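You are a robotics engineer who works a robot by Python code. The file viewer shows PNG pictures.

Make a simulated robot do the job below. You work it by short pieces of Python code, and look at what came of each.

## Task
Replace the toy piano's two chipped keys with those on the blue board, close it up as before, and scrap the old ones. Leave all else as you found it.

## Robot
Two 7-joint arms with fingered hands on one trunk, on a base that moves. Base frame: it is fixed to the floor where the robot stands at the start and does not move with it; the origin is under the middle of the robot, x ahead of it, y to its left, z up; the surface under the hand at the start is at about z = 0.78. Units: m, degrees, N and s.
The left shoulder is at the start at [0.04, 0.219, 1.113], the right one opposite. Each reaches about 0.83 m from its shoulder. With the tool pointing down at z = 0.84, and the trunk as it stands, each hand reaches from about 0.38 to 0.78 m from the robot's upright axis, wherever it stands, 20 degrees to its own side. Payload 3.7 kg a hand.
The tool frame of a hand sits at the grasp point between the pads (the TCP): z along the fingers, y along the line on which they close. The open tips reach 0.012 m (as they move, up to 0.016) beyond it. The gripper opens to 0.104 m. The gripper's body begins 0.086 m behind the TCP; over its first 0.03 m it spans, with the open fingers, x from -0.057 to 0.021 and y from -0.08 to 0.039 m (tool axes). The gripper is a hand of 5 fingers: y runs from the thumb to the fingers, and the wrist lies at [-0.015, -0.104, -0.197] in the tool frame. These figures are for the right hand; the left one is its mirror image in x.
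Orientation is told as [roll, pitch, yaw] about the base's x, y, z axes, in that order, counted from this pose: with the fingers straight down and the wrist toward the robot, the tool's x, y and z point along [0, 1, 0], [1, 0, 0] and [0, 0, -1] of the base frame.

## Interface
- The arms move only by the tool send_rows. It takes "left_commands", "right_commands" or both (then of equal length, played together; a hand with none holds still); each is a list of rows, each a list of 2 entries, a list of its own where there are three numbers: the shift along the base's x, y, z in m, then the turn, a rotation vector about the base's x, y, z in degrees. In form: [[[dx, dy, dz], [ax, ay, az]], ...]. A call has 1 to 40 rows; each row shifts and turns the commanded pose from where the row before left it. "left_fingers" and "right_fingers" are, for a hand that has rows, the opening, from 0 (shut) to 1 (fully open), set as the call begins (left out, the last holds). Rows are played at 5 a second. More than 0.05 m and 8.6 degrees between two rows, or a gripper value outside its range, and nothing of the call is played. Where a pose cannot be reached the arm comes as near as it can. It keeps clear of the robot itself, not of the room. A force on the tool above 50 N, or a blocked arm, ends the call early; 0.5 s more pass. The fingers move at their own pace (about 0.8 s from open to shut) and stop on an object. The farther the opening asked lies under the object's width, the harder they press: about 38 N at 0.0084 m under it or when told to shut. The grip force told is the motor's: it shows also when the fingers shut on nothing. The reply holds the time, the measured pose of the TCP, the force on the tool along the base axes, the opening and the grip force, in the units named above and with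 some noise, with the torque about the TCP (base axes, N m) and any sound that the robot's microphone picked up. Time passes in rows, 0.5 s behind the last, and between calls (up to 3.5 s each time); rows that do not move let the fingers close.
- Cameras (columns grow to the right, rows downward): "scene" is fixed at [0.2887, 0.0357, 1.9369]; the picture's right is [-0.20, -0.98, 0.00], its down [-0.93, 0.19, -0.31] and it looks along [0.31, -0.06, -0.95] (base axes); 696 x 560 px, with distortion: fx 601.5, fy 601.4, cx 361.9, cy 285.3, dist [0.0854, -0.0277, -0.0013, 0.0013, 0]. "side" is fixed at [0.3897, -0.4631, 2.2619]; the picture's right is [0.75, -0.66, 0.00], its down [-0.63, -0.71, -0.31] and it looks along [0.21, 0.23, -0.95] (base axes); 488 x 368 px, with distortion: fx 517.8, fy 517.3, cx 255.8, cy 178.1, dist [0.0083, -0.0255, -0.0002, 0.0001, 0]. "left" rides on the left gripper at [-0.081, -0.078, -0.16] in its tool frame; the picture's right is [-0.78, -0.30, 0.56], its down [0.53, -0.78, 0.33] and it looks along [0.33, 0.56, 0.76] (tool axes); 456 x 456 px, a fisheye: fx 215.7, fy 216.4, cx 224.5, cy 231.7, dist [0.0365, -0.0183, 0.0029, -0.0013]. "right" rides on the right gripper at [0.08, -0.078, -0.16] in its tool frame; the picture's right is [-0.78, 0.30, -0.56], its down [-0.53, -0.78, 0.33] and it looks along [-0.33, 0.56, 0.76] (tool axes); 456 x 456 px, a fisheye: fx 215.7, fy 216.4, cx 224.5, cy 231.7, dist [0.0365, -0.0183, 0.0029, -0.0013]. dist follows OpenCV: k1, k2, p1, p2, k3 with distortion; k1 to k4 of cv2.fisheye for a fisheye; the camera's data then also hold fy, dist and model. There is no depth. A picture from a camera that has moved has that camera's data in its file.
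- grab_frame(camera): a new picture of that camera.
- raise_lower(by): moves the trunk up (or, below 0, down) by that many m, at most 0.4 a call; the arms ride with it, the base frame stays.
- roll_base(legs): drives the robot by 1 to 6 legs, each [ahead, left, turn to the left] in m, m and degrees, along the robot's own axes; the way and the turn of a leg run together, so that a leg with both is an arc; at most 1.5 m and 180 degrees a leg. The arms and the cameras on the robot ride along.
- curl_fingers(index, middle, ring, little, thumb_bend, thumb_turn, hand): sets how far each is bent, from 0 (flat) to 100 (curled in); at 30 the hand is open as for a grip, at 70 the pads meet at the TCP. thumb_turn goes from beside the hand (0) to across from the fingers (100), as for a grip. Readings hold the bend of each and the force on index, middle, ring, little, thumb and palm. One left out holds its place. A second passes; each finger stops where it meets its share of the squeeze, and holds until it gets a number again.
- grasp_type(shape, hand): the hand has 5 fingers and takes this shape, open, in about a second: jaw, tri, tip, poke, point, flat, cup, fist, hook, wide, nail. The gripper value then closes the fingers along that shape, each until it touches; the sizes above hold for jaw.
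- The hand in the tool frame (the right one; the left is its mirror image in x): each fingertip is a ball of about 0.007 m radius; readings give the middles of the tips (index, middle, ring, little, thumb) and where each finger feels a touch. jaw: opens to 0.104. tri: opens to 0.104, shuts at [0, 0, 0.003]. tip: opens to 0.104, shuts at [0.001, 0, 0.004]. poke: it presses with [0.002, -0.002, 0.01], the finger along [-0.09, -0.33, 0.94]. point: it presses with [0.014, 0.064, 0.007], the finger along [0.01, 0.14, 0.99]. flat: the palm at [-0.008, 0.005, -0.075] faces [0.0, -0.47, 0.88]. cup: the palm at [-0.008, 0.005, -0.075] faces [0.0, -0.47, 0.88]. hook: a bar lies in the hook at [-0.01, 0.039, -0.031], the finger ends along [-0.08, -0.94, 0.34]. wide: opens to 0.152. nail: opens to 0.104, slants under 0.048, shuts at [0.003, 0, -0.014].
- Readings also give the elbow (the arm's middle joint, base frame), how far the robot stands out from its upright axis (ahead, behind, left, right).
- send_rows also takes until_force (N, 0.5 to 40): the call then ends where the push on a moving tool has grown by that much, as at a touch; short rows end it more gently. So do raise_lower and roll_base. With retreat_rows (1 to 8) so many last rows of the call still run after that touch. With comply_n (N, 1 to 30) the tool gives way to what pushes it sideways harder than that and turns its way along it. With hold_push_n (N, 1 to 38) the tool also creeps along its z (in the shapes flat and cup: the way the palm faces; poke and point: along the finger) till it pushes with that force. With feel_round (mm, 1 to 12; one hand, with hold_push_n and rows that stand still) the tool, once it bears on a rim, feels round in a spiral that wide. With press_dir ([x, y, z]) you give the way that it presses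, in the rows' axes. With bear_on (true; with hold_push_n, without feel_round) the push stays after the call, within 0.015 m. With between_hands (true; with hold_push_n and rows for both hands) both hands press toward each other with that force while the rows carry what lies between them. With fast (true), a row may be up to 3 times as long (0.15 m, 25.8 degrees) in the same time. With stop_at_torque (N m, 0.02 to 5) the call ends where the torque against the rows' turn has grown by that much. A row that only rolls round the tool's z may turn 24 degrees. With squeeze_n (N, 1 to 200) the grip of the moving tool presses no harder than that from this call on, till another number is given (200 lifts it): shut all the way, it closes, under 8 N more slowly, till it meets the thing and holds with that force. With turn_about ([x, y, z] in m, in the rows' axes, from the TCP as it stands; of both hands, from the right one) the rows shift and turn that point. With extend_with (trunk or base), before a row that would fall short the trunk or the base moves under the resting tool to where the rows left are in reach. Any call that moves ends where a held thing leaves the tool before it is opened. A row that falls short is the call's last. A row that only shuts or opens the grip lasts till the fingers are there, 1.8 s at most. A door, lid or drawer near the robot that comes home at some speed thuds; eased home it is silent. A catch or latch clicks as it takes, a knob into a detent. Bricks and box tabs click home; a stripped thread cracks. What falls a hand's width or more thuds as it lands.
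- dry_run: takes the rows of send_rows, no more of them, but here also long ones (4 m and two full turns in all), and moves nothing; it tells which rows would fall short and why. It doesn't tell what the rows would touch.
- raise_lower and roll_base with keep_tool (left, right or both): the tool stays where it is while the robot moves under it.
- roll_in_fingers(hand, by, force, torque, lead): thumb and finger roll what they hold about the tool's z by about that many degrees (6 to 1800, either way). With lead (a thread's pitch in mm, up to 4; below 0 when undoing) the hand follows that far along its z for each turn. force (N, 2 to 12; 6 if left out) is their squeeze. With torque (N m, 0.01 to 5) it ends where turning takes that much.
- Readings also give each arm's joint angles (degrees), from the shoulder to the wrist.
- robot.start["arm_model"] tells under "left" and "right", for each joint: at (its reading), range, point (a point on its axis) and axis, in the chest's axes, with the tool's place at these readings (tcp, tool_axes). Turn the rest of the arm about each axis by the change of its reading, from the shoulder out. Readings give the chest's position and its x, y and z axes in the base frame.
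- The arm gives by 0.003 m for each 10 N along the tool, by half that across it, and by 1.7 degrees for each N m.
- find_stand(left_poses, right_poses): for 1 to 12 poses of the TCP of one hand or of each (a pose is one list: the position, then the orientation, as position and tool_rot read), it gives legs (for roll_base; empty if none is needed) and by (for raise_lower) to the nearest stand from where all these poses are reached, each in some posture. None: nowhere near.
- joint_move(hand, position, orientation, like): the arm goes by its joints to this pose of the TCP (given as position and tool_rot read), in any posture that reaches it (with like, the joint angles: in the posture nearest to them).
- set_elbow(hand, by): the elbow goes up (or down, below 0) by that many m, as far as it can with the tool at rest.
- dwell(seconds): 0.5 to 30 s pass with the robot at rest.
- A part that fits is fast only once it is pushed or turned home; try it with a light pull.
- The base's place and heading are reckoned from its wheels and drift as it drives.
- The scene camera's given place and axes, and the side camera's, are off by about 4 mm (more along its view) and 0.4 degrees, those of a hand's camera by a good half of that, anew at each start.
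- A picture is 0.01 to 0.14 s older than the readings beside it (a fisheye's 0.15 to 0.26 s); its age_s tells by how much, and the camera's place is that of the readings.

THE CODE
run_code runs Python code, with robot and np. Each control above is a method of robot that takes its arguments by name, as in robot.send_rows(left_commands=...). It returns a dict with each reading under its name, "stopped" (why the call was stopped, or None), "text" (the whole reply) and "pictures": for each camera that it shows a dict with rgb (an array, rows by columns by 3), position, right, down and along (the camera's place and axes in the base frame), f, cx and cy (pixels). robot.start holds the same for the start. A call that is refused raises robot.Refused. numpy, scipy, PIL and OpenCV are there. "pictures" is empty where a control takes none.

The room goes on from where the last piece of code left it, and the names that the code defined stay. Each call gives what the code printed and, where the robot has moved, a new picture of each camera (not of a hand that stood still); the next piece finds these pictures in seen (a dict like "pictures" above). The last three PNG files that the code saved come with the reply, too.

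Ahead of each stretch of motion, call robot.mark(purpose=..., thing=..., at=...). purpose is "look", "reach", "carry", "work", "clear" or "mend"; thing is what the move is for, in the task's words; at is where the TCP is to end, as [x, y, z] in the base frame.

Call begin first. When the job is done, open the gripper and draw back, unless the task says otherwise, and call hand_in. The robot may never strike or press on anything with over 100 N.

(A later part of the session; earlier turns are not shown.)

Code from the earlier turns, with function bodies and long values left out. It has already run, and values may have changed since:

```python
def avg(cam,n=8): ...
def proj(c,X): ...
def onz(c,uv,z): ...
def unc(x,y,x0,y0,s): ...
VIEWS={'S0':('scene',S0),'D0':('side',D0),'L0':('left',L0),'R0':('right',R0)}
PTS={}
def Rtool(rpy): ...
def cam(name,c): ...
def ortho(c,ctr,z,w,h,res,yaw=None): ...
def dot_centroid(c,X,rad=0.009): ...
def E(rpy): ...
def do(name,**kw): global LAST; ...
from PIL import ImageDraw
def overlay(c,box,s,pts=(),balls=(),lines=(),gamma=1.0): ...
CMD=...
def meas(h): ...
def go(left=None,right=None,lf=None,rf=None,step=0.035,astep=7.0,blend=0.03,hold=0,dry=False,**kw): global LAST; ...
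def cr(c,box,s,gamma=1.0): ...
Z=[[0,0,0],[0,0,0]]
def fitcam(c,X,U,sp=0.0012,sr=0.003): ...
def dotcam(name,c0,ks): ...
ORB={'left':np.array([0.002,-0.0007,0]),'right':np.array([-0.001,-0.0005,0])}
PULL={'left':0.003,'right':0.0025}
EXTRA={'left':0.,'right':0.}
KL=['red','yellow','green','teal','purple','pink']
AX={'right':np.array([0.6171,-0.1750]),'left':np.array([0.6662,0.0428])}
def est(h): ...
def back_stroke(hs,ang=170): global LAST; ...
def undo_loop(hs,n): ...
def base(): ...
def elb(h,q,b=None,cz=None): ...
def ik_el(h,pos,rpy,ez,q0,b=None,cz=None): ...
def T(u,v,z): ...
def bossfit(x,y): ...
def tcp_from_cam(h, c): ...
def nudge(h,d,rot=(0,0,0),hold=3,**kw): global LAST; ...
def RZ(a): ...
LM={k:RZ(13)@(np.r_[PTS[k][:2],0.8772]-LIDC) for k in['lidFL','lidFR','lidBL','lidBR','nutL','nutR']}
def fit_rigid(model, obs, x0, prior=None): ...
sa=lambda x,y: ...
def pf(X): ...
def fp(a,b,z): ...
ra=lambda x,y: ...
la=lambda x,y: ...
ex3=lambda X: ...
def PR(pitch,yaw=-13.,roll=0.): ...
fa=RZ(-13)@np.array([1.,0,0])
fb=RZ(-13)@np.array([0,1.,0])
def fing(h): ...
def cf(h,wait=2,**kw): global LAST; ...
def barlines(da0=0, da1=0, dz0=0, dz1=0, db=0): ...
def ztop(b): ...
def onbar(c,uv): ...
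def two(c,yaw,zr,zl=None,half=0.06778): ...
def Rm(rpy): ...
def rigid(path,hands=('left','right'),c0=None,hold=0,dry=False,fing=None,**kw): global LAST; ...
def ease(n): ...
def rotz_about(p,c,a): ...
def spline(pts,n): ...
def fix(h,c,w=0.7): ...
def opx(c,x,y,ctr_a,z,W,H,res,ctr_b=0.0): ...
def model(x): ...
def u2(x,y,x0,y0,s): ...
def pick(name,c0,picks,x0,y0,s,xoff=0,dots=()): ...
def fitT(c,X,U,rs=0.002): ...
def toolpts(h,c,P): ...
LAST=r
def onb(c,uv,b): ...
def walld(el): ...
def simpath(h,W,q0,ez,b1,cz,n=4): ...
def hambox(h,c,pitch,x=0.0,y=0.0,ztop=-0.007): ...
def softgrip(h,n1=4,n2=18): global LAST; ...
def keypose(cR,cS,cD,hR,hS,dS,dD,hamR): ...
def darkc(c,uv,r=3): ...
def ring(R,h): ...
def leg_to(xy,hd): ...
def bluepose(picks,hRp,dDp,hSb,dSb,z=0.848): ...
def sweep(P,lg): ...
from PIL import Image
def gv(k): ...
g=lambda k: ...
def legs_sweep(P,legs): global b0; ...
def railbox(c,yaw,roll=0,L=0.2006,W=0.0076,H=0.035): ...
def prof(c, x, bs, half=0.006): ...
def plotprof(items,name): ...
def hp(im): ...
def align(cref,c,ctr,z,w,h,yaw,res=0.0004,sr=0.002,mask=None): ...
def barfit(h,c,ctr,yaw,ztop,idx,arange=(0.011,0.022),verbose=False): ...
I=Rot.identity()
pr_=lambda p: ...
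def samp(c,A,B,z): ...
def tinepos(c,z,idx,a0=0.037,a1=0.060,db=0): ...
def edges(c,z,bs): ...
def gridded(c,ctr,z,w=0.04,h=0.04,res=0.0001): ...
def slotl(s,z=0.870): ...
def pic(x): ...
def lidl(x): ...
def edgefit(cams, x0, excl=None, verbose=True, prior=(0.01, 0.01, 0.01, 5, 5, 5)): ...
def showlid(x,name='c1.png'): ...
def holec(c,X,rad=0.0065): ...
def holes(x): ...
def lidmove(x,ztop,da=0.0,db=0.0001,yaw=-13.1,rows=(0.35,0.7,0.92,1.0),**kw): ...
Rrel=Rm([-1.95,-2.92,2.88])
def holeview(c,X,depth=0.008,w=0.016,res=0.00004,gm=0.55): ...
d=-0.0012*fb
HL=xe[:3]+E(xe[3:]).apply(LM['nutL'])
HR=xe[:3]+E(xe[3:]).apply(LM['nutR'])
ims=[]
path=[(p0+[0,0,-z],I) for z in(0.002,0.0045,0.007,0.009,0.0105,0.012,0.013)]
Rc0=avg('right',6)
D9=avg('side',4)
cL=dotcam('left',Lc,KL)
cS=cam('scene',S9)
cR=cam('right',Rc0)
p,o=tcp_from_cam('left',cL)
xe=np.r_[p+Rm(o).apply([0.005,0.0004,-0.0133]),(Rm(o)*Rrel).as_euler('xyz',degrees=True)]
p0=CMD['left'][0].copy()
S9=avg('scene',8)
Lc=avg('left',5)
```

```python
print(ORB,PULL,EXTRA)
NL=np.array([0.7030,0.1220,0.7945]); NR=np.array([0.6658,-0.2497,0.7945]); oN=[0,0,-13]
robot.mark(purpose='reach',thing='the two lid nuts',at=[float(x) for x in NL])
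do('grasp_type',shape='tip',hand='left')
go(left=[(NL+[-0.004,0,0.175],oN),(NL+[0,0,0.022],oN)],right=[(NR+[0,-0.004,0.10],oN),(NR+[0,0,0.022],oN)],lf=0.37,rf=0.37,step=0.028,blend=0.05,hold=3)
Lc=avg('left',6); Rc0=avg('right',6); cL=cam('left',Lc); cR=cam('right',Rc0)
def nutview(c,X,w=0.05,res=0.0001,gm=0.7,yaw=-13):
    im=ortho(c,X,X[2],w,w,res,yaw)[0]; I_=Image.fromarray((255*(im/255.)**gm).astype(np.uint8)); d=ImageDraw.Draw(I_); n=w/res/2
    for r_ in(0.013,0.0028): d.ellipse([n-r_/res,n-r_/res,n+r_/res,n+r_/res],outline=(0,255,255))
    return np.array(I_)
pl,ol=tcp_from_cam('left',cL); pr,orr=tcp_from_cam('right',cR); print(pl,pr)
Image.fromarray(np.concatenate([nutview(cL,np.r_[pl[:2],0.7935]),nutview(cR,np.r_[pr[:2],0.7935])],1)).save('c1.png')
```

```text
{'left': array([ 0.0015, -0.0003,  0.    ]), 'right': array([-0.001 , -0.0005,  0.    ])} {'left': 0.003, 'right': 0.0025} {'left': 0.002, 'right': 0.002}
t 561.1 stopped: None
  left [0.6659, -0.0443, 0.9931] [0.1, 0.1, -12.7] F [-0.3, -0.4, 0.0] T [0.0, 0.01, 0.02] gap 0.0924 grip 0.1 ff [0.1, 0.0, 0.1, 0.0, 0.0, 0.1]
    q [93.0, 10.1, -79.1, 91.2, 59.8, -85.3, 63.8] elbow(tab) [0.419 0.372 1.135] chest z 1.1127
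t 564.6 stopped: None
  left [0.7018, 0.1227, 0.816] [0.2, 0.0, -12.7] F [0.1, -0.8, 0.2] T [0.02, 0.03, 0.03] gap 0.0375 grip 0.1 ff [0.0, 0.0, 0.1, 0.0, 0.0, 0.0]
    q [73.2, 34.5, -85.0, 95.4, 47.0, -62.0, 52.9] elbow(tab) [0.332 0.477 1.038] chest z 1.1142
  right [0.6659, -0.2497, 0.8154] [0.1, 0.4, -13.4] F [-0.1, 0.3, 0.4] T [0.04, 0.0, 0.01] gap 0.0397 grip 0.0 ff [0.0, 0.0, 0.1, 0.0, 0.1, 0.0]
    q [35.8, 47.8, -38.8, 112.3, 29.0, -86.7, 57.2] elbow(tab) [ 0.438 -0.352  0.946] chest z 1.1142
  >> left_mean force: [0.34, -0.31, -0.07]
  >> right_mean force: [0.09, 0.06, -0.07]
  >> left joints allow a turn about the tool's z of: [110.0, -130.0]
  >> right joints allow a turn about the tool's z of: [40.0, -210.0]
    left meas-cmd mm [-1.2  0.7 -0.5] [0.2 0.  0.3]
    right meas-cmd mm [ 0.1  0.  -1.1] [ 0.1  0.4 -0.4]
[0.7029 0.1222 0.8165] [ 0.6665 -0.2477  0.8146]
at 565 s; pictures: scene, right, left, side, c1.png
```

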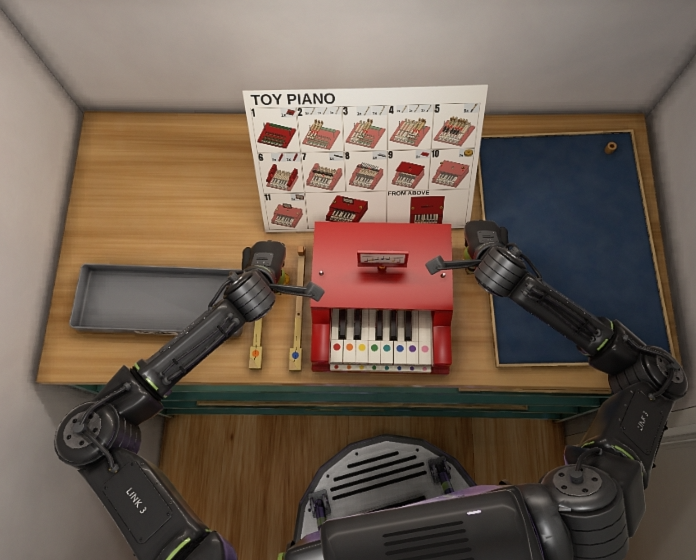

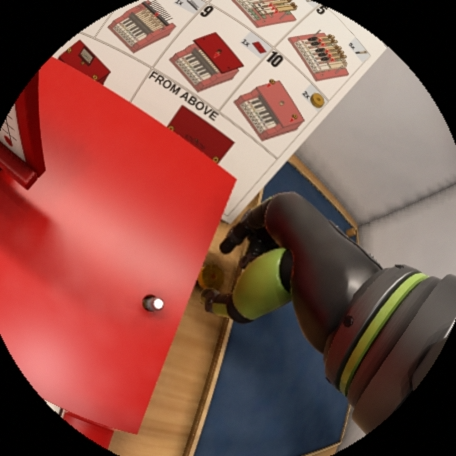

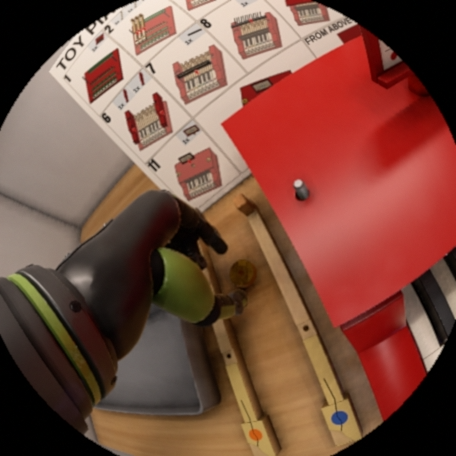

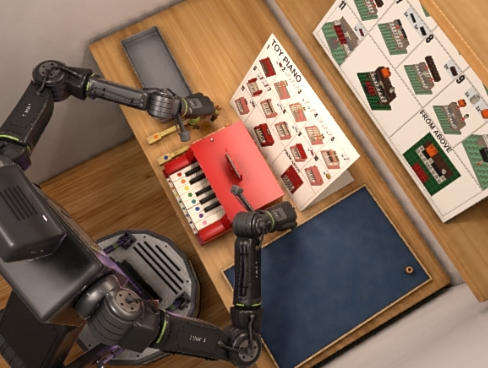

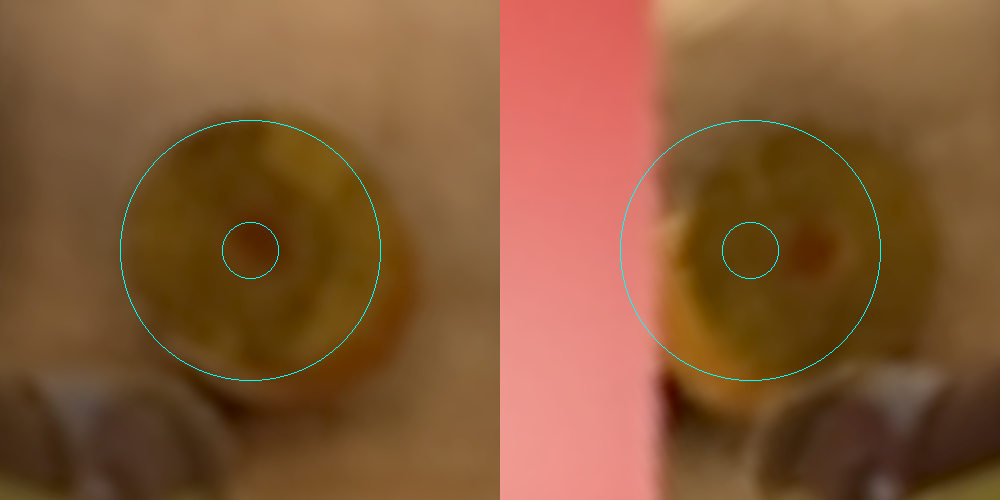

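```python
pl=CMD['left'][0]+0.0008*fa-0.0006*fb; pr=CMD['right'][0]+0.0*fa-0.0062*fb
go(left=[(pl+[0,0,-0.008],oN),(pl+[0,0,-0.0215],oN)],right=[(pr+[0,0,-0.008],oN),(pr+[0,0,-0.0203],oN)],step=0.005,blend=0.003,hold=3,until_force=3)
Lc=avg('left',8); Rc0=avg('right',8); cL=cam('left',Lc); cR=cam('right',Rc0)
pl,ol=tcp_from_cam('left',cL); pr,orr=tcp_from_cam('right',cR); print(pl,pr)
Image.fromarray(np.concatenate([nutview(cL,np.r_[pl[:2],0.7935],w=0.06),nutview(cR,np.r_[pr[:2],0.7935],w=0.06)],1)).save('c1.png')
```

```text
t 566.6 stopped: None
  left [0.7017, 0.1214, 0.7963] [0.3, 0.2, -12.7] F [0.4, 0.3, -0.4] T [0.01, 0.02, -0.02] gap 0.0375 grip 0.0 ff [0.0, 0.0, 0.0, 0.0, 0.0, 0.1]
    q [71.1, 33.8, -85.5, 93.8, 44.8, -60.1, 53.2] elbow(tab) [0.332 0.477 1.027] chest z 1.1142
  right [0.6649, -0.2566, 0.7958] [0.1, 0.4, -13.4] F [0.0, 0.1, 0.2] T [0.0, -0.01, 0.02] gap 0.0397 grip 0.0 ff [0.0, 0.1, 0.1, 0.1, 0.1, 0.0]
    q [33.0, 48.6, -39.0, 111.2, 27.6, -83.2, 57.4] elbow(tab) [ 0.43  -0.359  0.938] chest z 1.1142
  >> left_mean force: [0.2, -0.26, -0.06]
  >> right_mean force: [0.13, -0.02, 0.1]
  >> left joints allow a turn about the tool's z of: [110.0, -130.0]
  >> right joints allow a turn about the tool's z of: [120.0, -210.0]
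    left meas-cmd mm [-1.9  0.2  1.3] [0.3 0.2 0.3]
    right meas-cmd mm [ 0.5 -0.9 -0.4] [ 0.1  0.4 -0.4]
[0.7028 0.1228 0.7953] [ 0.6653 -0.2544  0.7949]
at 567 s; pictures: scene, right, left, side, c1.png
```

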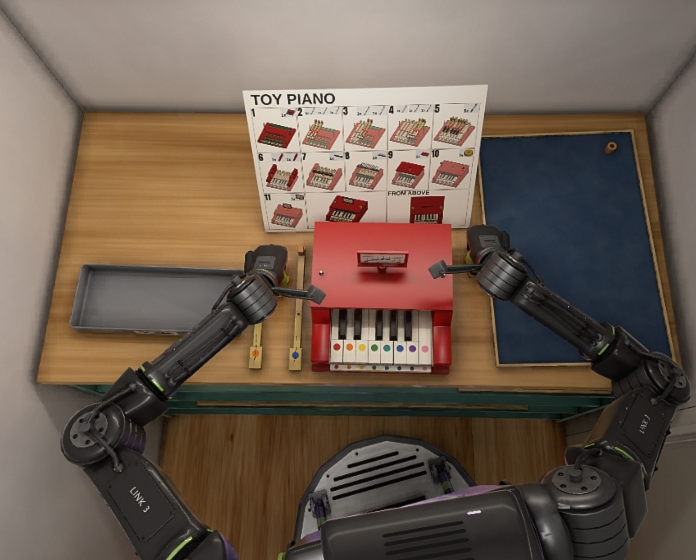

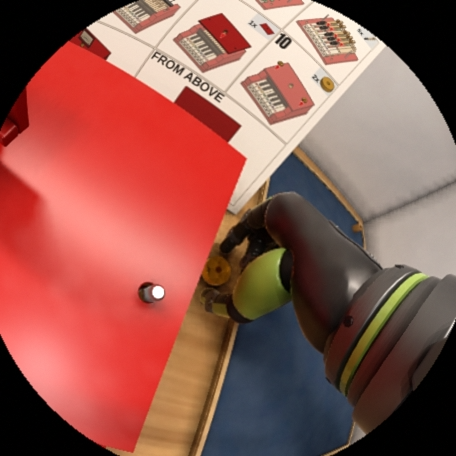

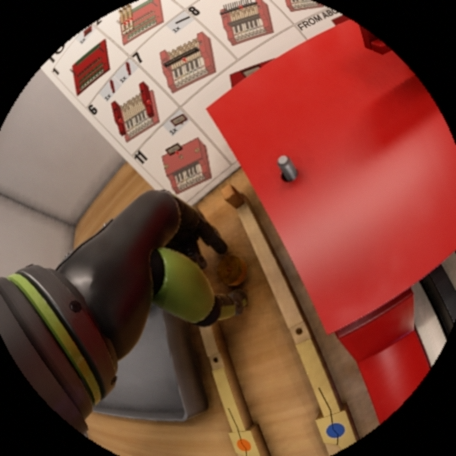

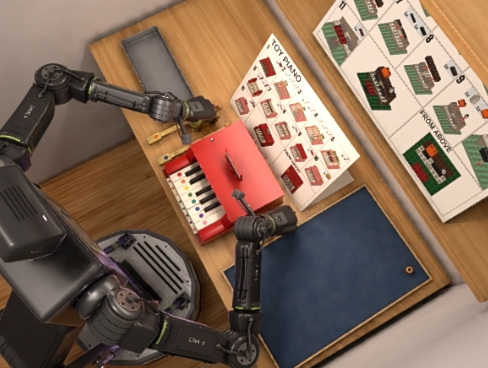

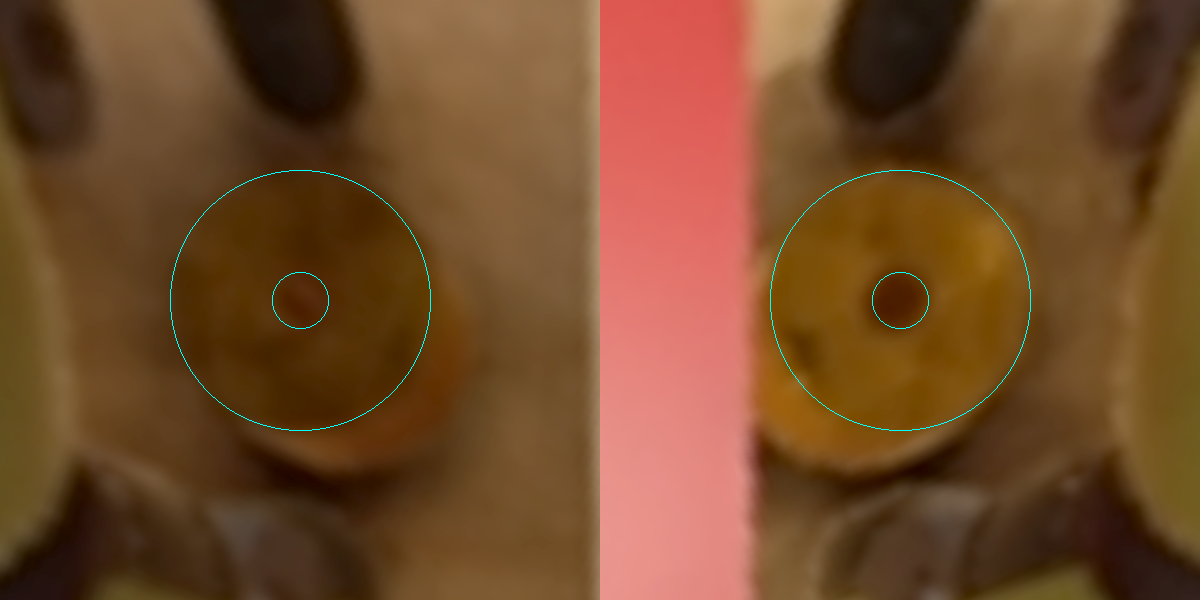

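```python
robot.mark(purpose='carry',thing='the two lid nuts',at=[float(x) for x in fp(0,0.1117,0.897)])
dn=[[0,0,-0.0012],[0,0,0]]
r=do('send_rows',left_commands=[dn]+[Z]*4,right_commands=[dn]+[Z]*4,left_fingers=0.0,right_fingers=0.0,squeeze_n=10)
for h in CMD: CMD[h][0]=CMD[h][0]+dn[0]
Lc=avg('left',8); Rc0=avg('right',8); cL=cam('left',Lc); cR=cam('right',Rc0); VIEWS['L63']=('left',Lc); VIEWS['R63']=('right',Rc0)
pl,ol=tcp_from_cam('left',cL); pr,orr=tcp_from_cam('right',cR); print(pl,pr)
Image.fromarray(np.concatenate([nutview(cL,np.r_[pl[:2],0.7935],w=0.06),nutview(cR,np.r_[pr[:2],0.7935],w=0.06)],1)).save('c1.png')
SL=np.array([0.6668,0.0424,0.926]); SR=np.array([0.6165,-0.1762,0.926])
pl=CMD['left'][0]; pr=CMD['right'][0]
WL=[(pl+[0,0,0.075],oN),(pl+[0,0,0.135],[0,0,-8]),(SL+[0,0,0.008],[0,0,22]),(SL,[0,0,25])]
WR=[(pr+[0,0,0.085],oN),(pr+[-0.005,0.008,0.135],[0,0,10]),((pr+SR)/2*[1,1,0]+[0,0,0.934],[0,0,90]),(SR,[0,0,172])]
go(left=WL,right=WR,astep=8.3,step=0.025,dry=True)
```

```text
t 568.1 stopped: None
  left [0.702, 0.121, 0.7948] [0.3, 0.2, -12.7] F [-1.3, 0.6, 0.0] T [0.01, 0.01, 0.0] gap 0.0196 grip 10.1 ff [10.4, 0.0, 0.0, 0.1, 10.3, 0.0]
    q [70.9, 33.8, -85.5, 93.7, 44.6, -59.9, 53.3] elbow(tab) [0.334 0.474 1.026] chest z 1.1142
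  right [0.6641, -0.2557, 0.7933] [0.1, 0.4, -13.4] F [0.4, 0.2, 0.7] T [-0.02, -0.01, -0.01] gap 0.0256 grip 10.1 ff [7.5, 0.1, 0.1, 0.0, 7.6, 0.1]
    q [33.0, 48.4, -39.1, 111.1, 27.4, -83.1, 57.5] elbow(tab) [ 0.433 -0.356  0.936] chest z 1.1142
  >> left_mean force: [0.18, -0.09, 0.31]
  >> left_touch: [[-0.0003, 0.0118, 0.0049], -, -, -, [-0.0007, -0.013, 0.003]]
  >> right_mean force: [-0.13, -0.11, -0.03]
  >> right_touch: [[0.0022, 0.0135, 0.0021], -, -, -, [-0.0013, -0.0129, 0.0023]]
  >> left joints allow a turn about the tool's z of: [110.0, -130.0]
  >> right joints allow a turn about the tool's z of: [120.0, -210.0]
[0.7025 0.1211 0.7928] [ 0.6644 -0.2535  0.7928]
27 rows every row is in reach
left fingertips at the last pose, as now bent (base frame): [[0.681, 0.049, 0.923], [0.66, 0.049, 0.978], [0.649, 0.062, 0.986], [0.645, 0.072, 0.992], [0.649, 0.034, 0.924]]
right fingertips at the last pose, as now bent (base frame): [[0.599, -0.175, 0.922], [0.621, -0.168, 0.975], [0.626, -0.152, 0.983], [0.629, -0.142, 0.989], [0.635, -0.179, 0.923]]
at 568 s; pictures: scene, right, left, side, c1.png
```

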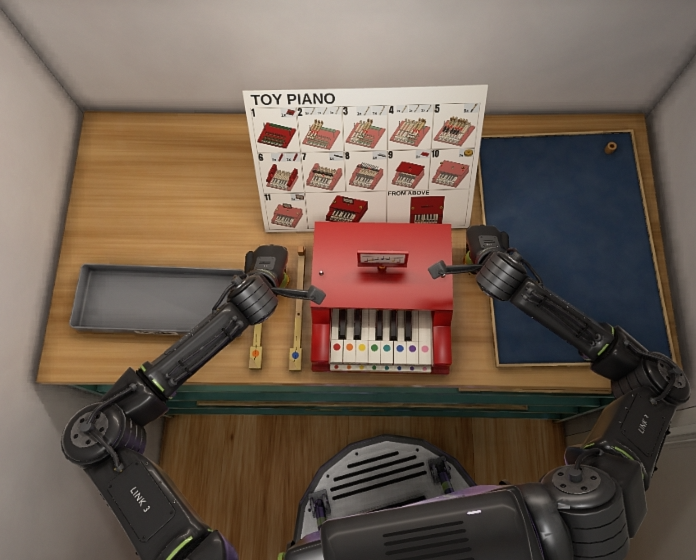

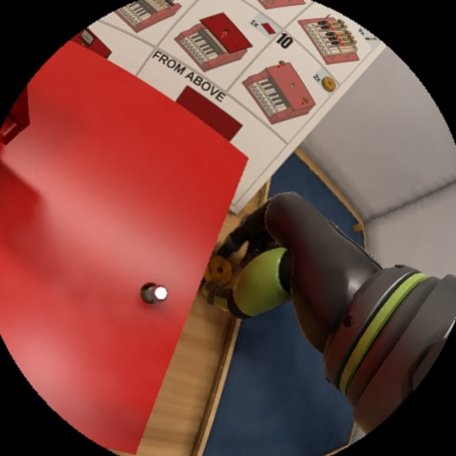

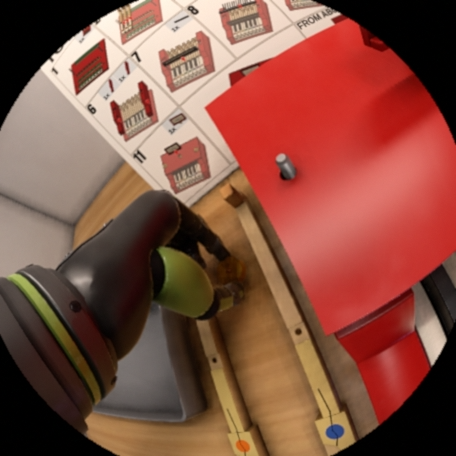

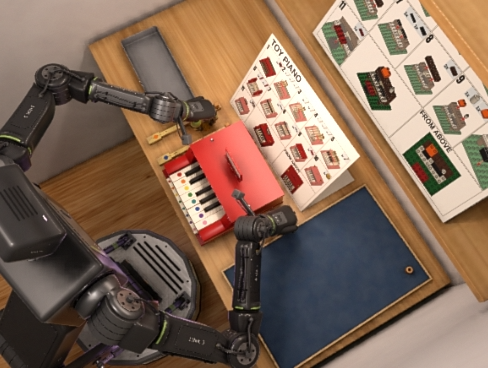

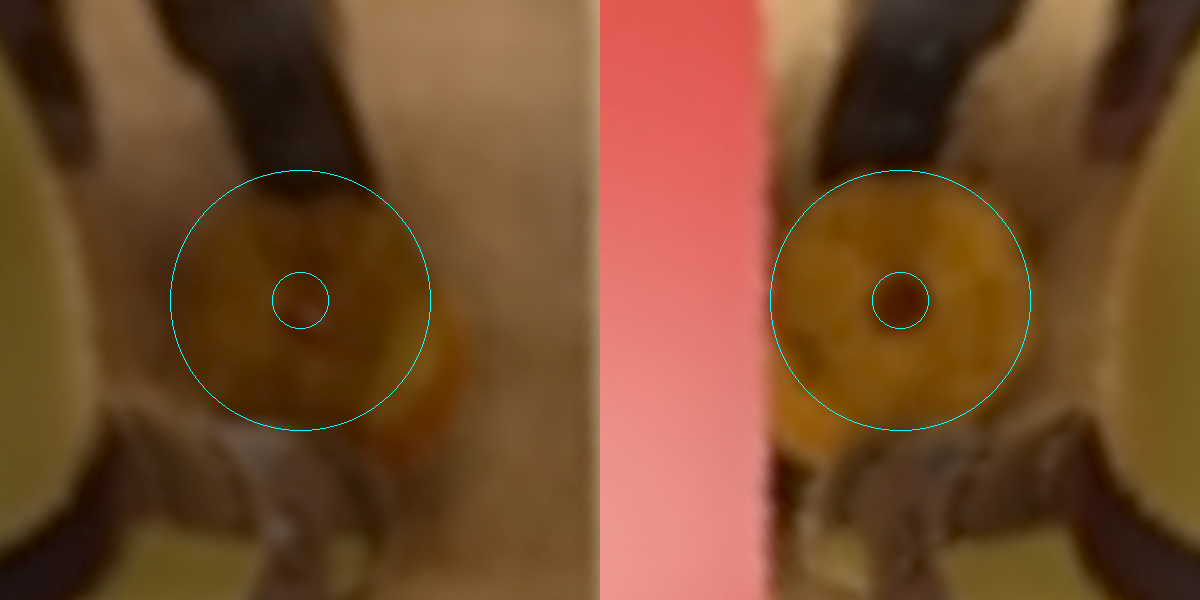

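```python
ims=[cr(Lc,(200,240,260,310),7,0.45),cr(gv('L10'),(200,240,260,310),7,0.45),cr(gv('LB'),(200,240,260,310),7,0.45)]
ims2=[cr(Rc0,(188,240,248,310),7,0.45),cr(gv('R10'),(188,240,248,310),7,0.45),cr(gv('R9'),(188,240,248,310),7,0.45)]
Image.fromarray(np.concatenate([np.concatenate(ims,1),np.concatenate(ims2,1)],0)).save('c1.png')
print(LAST['left_fingertips'],LAST['left_bend']); print(LAST['right_fingertips'],LAST['right_bend'])
```

```text
[[0.0001, 0.0156, 0.0047], [0.0091, -0.0033, -0.0506], [0.025, -0.0074, -0.0601], [0.0367, -0.0066, -0.0651], [0.0005, -0.0193, 0.0035]] [62.0, 96.0, 98.0, 99.0, 62.0, 100.0]
[[0.0009, 0.017, 0.0033], [-0.0091, -0.0037, -0.0501], [-0.0251, -0.0075, -0.0572], [-0.036, -0.0081, -0.0636], [0.0, -0.0196, 0.002]] [62.0, 95.0, 97.0, 98.0, 60.0, 100.0]
at 568 s; pictures: c1.png
```

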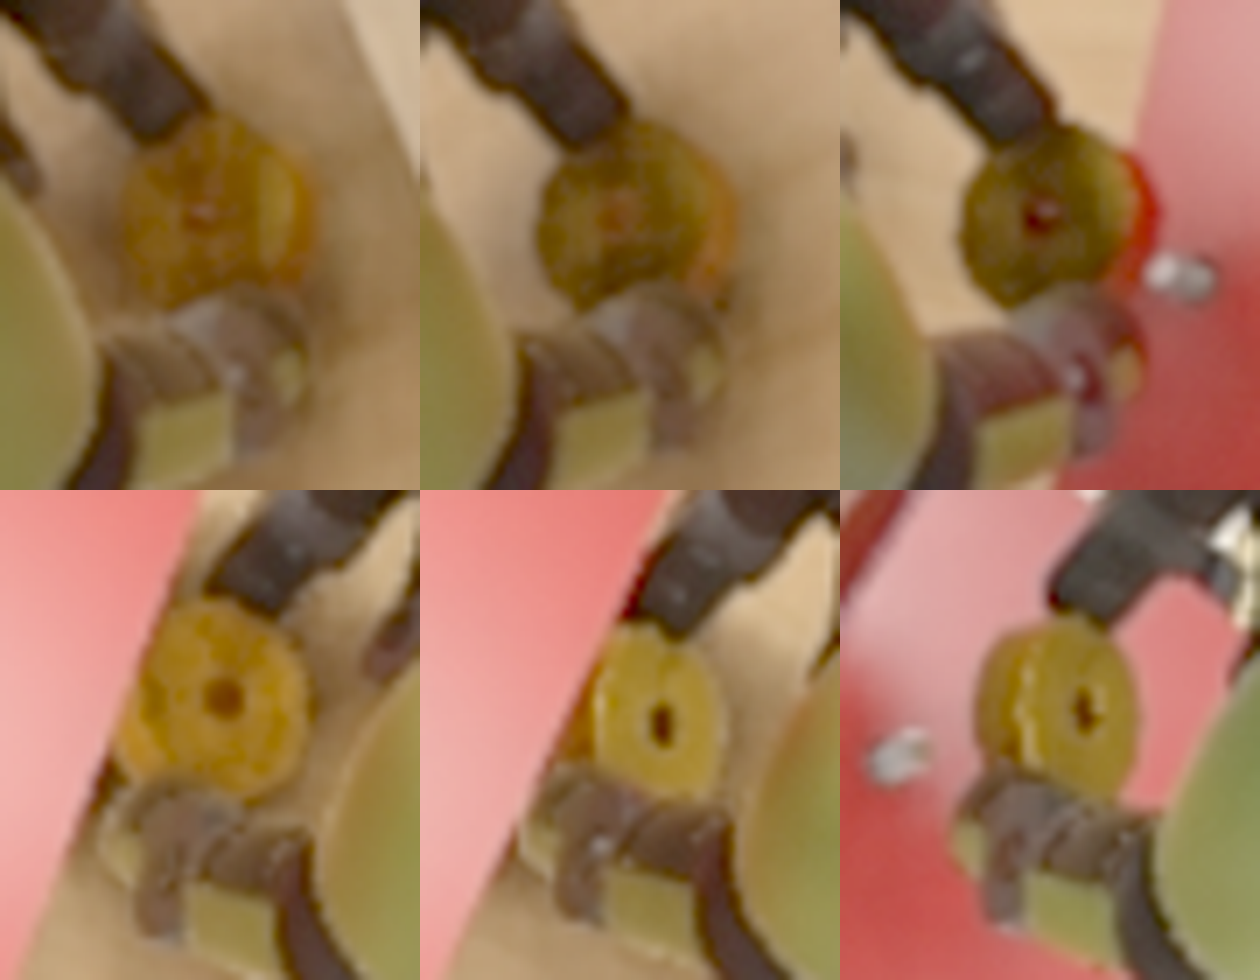

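```python
go(left=WL,right=WR,astep=8.3,step=0.025,hold=3)
Lc=avg('left',8); Rc0=avg('right',8); cL=cam('left',Lc); cR=cam('right',Rc0); VIEWS['L64']=('left',Lc); VIEWS['R64']=('right',Rc0)
pl,ol=tcp_from_cam('left',cL); pr,orr=tcp_from_cam('right',cR); print(pl,ol,pr,orr)
a=overlay(cL,(200,240,270,310),10,pts=[PTS['studL']+[0,0,0.001],PTS['studL']-[0,0,0.0104]],gamma=0.6); b=overlay(cR,(178,240,248,310),10,pts=[PTS['studR']+[0,0,0.001],PTS['studR']-[0,0,0.0104]],gamma=0.6)
Image.fromarray(np.concatenate([a,b],1)).save('c1.png')
```

```text
t 574.2 stopped: None
  left [0.6668, 0.0421, 0.9282] [0.2, -0.1, 25.1] F [0.9, -0.6, -0.2] T [0.0, 0.01, 0.04] gap 0.019 grip 9.8 ff [10.0, 0.1, 0.1, 0.0, 9.8, 0.0]
    q [84.7, 13.9, -81.8, 96.1, 48.2, -104.1, 96.1] elbow(tab) [0.409 0.39  1.091] chest z 1.1151
  right [0.6163, -0.176, 0.9244] [0.1, 0.0, 171.6] F [-0.5, -0.4, 0.1] T [0.02, 0.0, 0.0] gap 0.0235 grip 9.5 ff [8.1, 0.0, 0.0, 0.0, 8.1, 0.0]
    q [93.4, 32.3, -94.2, 71.0, 123.0, -111.3, -124.4] elbow(tab) [ 0.551 -0.244  1.129] chest z 1.1151
  >> left_mean force: [0.08, 0.46, -0.78]
  >> left_touch: [[0.0002, 0.0118, 0.0037], -, -, -, [-0.0006, -0.0133, 0.0027]]
  >> right_mean force: [-0.01, -0.14, -0.41]
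  >> right_touch: [[0.0006, 0.0124, 0.0041], -, -, -, [-0.0008, -0.013, 0.0026]]
  >> left joints allow a turn about the tool's z of: [180.0, -100.0]
  >> right joints allow a turn about the tool's z of: [280.0, -50.0]
    left meas-cmd mm [ 0.  -0.3  2.2] [ 0.2 -0.1  0.1]
    right meas-cmd mm [-0.2  0.2 -1.6] [ 0.1  0.  -0.4]
[0.6662 0.0428 0.9267] [ 0.1364  0.0118 24.9714] [ 0.6168 -0.1742  0.9251] [ -0.0397   0.0948 171.5615]
at 574 s; pictures: scene, right, left, side, c1.png
```

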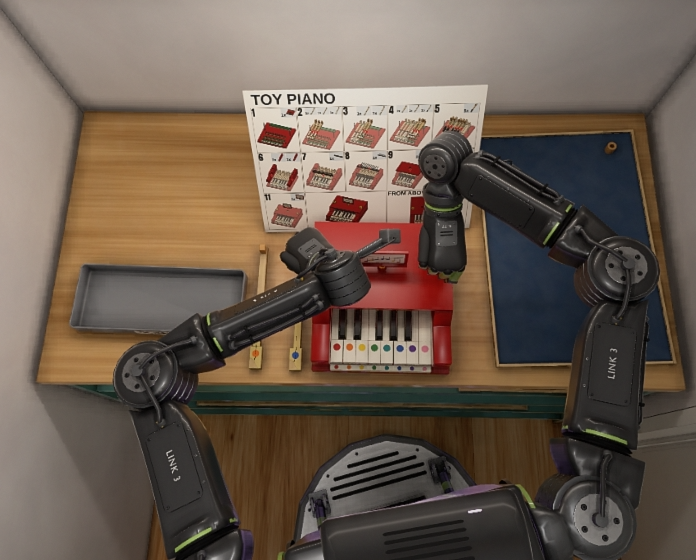

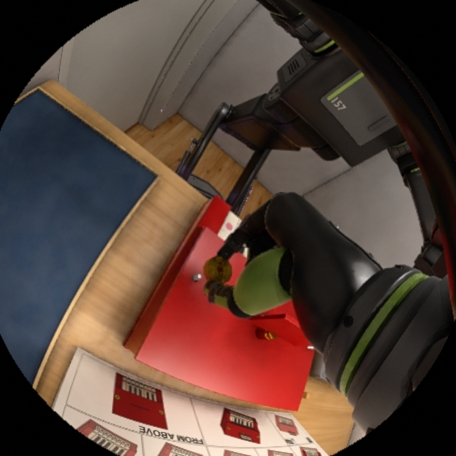

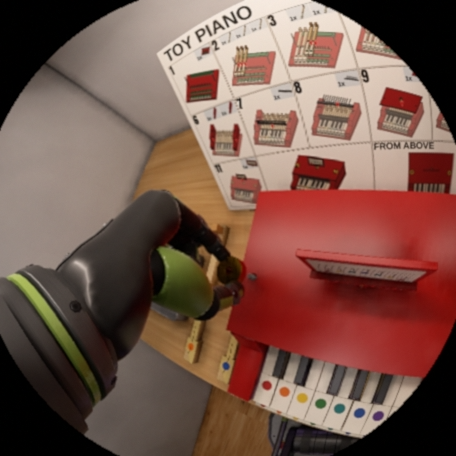

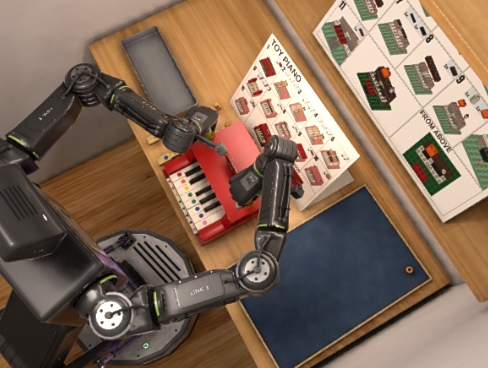

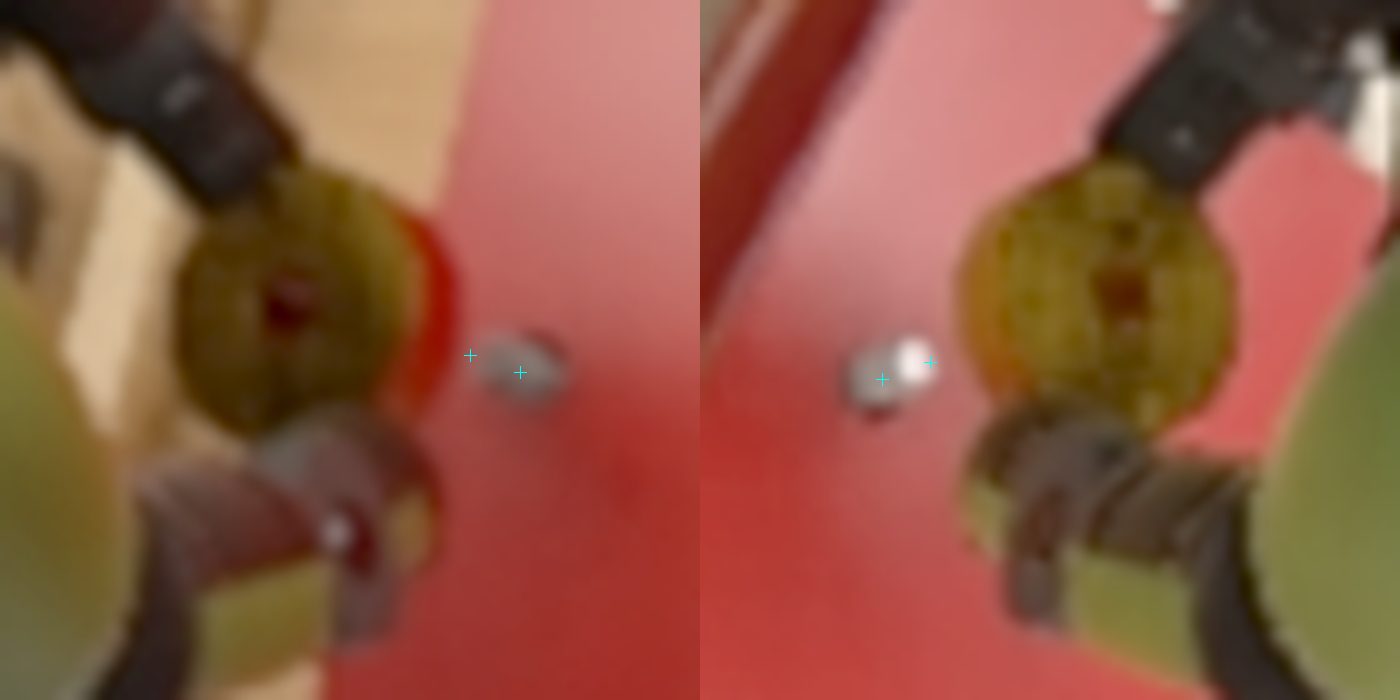

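```python
Lc=avg('left',14); Rc0=avg('right',14)
cL=dotcam('left',Lc,['red','yellow','green','teal']); cR=cam('right',Rc0); print(cL['rms'],tcp_from_cam('left',cL))
S9=avg('scene',8); cS=cam('scene',S9)
ks=[(cL,'lidBL'),(cL,'lidFL'),(cR,'lidBR'),(cR,'lidFR'),(cR,'lidBL'),(cR,'cardBR')]
ims=[];org=[]
for c,k in ks:
    u=proj(c,PTS[k])[0]; x0,y0=int(u[0])-10,int(u[1])-10; org.append((x0,y0)); ims.append(overlay(c,(x0,y0,x0+20,y0+20),16,pts=[PTS[k]],gamma=0.8))
print(org)
Image.fromarray(np.concatenate([np.concatenate(ims[i:i+3],1) for i in(0,3)],0)).save('c1.png')
a=cr(cL,(212,254,262,290),20,0.6); b=cr(cR,(187,254,237,290),20,0.6)
Image.fromarray(np.concatenate([a,b],0)).save('c2.png')
for h,c,uv in(('left',cL,(228.35,269.75)),('right',cR,(219.75,269.05))):
    p,o=tcp_from_cam(h,c); Rt=Rtool(o)
    print(h,[np.round(Rt.T@(onz(c,uv,p[2]+dz)-p)*1e3,1) for dz in(-0.002,0,0.002)])
```

```text
0.12811937305485221 (array([0.6674, 0.0443, 0.9276]), array([ 0.225 , -0.1082, 24.9792]))
[(248, 182), (216, 320), (126, 348), (196, 215), (288, 399), (69, 337)]
left [array([ 0.3, -0.3,  2. ]), array([-0.7, -1.3, -0. ]), array([-1.7, -2.3, -2. ])]
right [array([-1.4,  1.2,  2. ]), array([-0.4,  0.2, -0. ]), array([ 0.6, -0.8, -2. ])]
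at 574 s; pictures: c1.png, c2.png
```

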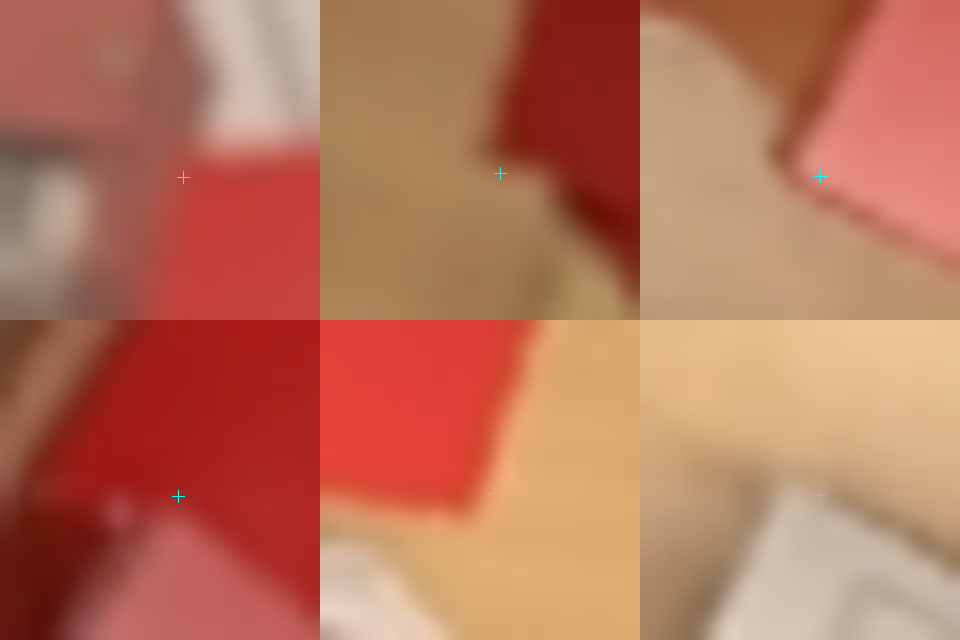

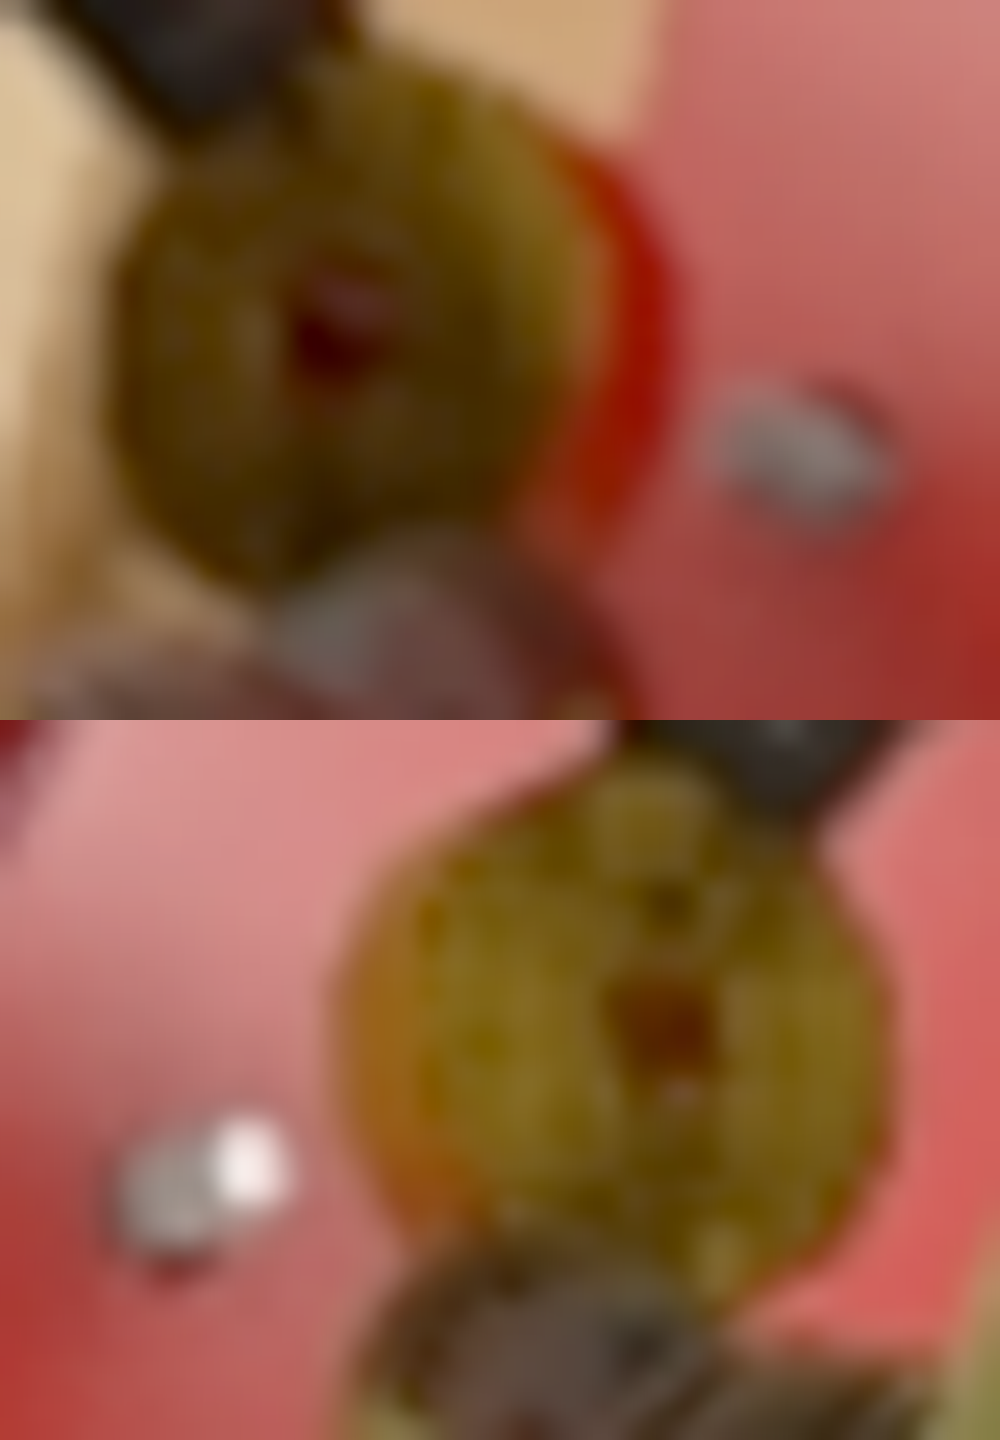

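```python
uvN={'left':unc(338,328,212,254,20),'right':unc(665,310,187,254,20)}
uvT={'left':unc(742,440,212,254,20),'right':unc(248,445,187,254,20)}
uvB={'left':unc(828,468,212,254,20),'right':unc(168,482,187,254,20)}
ST={'left':PTS['studL'].copy(),'right':PTS['studR'].copy()}
for h in ST: ST[h][2]=0.8888
cR2=fitcam(cam('right',Rc0),[PTS['lidBR'],PTS['lidFR'],PTS['lidBL'],PTS['cardBR'],ST['right']],[unc(155,165,*org[2],16),unc(172,192,*org[3],16),unc(150,195,*org[4],16),unc(150,163,*org[5],16),uvT['right']],sp=0.002,sr=0.002)
print(cR2['rms'],tcp_from_cam('right',cR2))
cL2=fitcam(cam('left',Lc),[PTS[k] for k in('red','yellow','green','teal','lidBL','lidFL')]+[ST['left']],[dot_centroid(cL,PTS[k]) for k in('red','yellow','green','teal')]+[unc(186,150,*org[0],16),unc(168,158,*org[1],16),uvT['left']],sp=0.002,sr=0.002)
print(cL2['rms'],tcp_from_cam('left',cL2))
OFFN={}
for h,cs in(('left',(cam('left',Lc),cL,cL2)),('right',(cR,cR2))):
    for c in cs:
        p,o=tcp_from_cam(h,c); dz={'left':-0.001,'right':-0.0003}[h]
        N=onz(c,uvN[h],p[2]+dz); Tp=onz(c,uvT[h],0.8888); Bp=onz(c,uvB[h],0.8775)
        print(h,'z',round(p[2],4),'nut in tool',np.round(Rtool(o).T@(N-p)*1e3,1),'stud top - nut',np.round((Tp-N)[:2]*1e3,1),'base - nut',np.round((Bp-N)[:2]*1e3,1))
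for h,k in(('left','L63'),('right','R63')):
    c=cam(h,gv(k)); p,o=tcp_from_cam(h,c); print(h,'at grasp: TCP z',p[2],'nut top above TCP',0.7935-p[2])
```

```text
0.3337974187983723 (array([ 0.6166, -0.1733,  0.9259]), array([ -0.1402,   0.0136, 171.974 ]))
0.24995930159997823 (array([0.6667, 0.0453, 0.9257]), array([ 0.118 , -0.0076, 25.1168]))
left z 0.9267 nut in tool [-0.2 -1.   1. ] stud top - nut [ 1.  -1.1] base - nut [ 1.4 -0.4]
left z 0.9276 nut in tool [-0.2 -1.   1. ] stud top - nut [ 1.3 -0.5] base - nut [1.6 0.2]
left z 0.9257 nut in tool [-0.2 -1.   1. ] stud top - nut [ 0.9 -1.6] base - nut [ 1.2 -0.9]
right z 0.9251 nut in tool [-0.6  0.4  0.3] stud top - nut [ 1.3 -2.7] base - nut [ 1.2 -1.8]
right z 0.9259 nut in tool [-0.6  0.4  0.3] stud top - nut [ 1.  -2.3] base - nut [ 0.9 -1.3]
left at grasp: TCP z 0.7927594840177284 nut top above TCP 0.000740515982271539
right at grasp: TCP z 0.7928408626616211 nut top above TCP 0.0006591373383788568
at 574 s; pictures: none, as the robot has not moved
```

```python
pl=CMD['left'][0]+[0.0011,-0.0011,0]; pr=CMD['right'][0]+[0.0014,-0.0025,0]; oL2=CMD['left'][1].copy(); oR2=CMD['right'][1].copy()
ZT={'left':pl[2]-0.0244,'right':pr[2]-0.0232}; print(ZT)
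def rowsz(h,p,zs):
    out=[];q=CMD[h][0].copy()
    for z in zs:
        n=np.array([p[0],p[1],z]); out.append([list(map(float,n-q)),[0,0,0]]); q=n
    return out,q
dzs=[0.020,0.015,0.010,0.006,0.003,0.0015,0.0003,-0.0009,-0.002,-0.003,-0.004]
rl,ql=rowsz('left',pl,[ZT['left']+d for d in dzs]); rr_,qr=rowsz('right',pr,[ZT['right']+d for d in dzs])
r=do('send_rows',left_commands=rl+[Z]*3,right_commands=rr_+[Z]*3,until_force=2.5)
if r['stopped'] is None: CMD['left'][0]=ql; CMD['right'][0]=qr
else:
    CMD['left'][0]=np.r_[ql[:2],meas('left')[0][2]-0.0008]; CMD['right'][0]=np.r_[qr[:2],meas('right')[0][2]+0.0008]
print(CMD)
Lc=avg('left',10); Rc0=avg('right',10); cL=cam('left',Lc); cR=cam('right',Rc0)
def nutpics(a,b,ref=True):
    r1=np.concatenate([cr(a,(205,248,260,292),14,0.55),cr(b,(190,248,245,292),14,0.55)],1)
    r2=np.concatenate([cr(gv('L64'),(205,248,260,292),14,0.55),cr(gv('R64'),(190,248,245,292),14,0.55)],1)
    Image.fromarray(np.concatenate([r1,r2],0) if ref else r1).save('c1.png')
nutpics(Lc,Rc0)
```

```text
{'left': np.float64(0.9016000000000001), 'right': np.float64(0.9028)}
t 577.0 stopped: stopped in row 12 (right hand): the force on the tool changed by as much as was asked; the commanded pose now lies on the row's line, as far along as the tool got
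  left [0.6673, 0.0422, 0.9007] [0.2, -0.1, 25.1] F [-0.6, 0.8, 0.3] T [0.01, 0.0, 0.0] gap 0.0194 grip 9.7 ff [10.1, 0.0, 0.1, 0.1, 10.4, 0.0]
    q [82.7, 13.9, -84.1, 95.6, 46.4, -101.7, 97.3] elbow(tab) [0.409 0.388 1.079] chest z 1.1152
  right [0.619, -0.179, 0.9007] [0.1, 0.0, 171.5] F [-0.5, 0.6, 1.3] T [0.02, -0.02, 0.0] gap 0.0235 grip 10.1 ff [8.5, 0.0, 0.1, 0.0, 8.3, 0.0]
    q [94.2, 31.9, -100.6, 70.3, 124.6, -107.1, -127.9] elbow(tab) [ 0.553 -0.241  1.132] chest z 1.1152
  >> left_touch: [[0.0005, 0.0117, 0.0043], -, -, -, [0.0012, -0.0131, 0.003]]
  >> right_touch: [[0.0008, 0.0127, 0.0031], -, -, -, [-0.0007, -0.0131, 0.0022]]
  >> left joints allow a turn about the tool's z of: [180.0, -100.0]
  >> right joints allow a turn about the tool's z of: [280.0, -50.0]
  >> stopped in row 12 (right hand): the force on the tool changed by as much as was asked; the commanded pose now lies on the row's line, as far along as the tool got
{'left': [array([0.6679, 0.0413, 0.8999]), array([ 0.,  0., 25.])], 'right': [array([ 0.6179, -0.1787,  0.9015]), array([  0.,   0., 172.])]}
at 577 s; pictures: scene, right, left, side, c1.png
```

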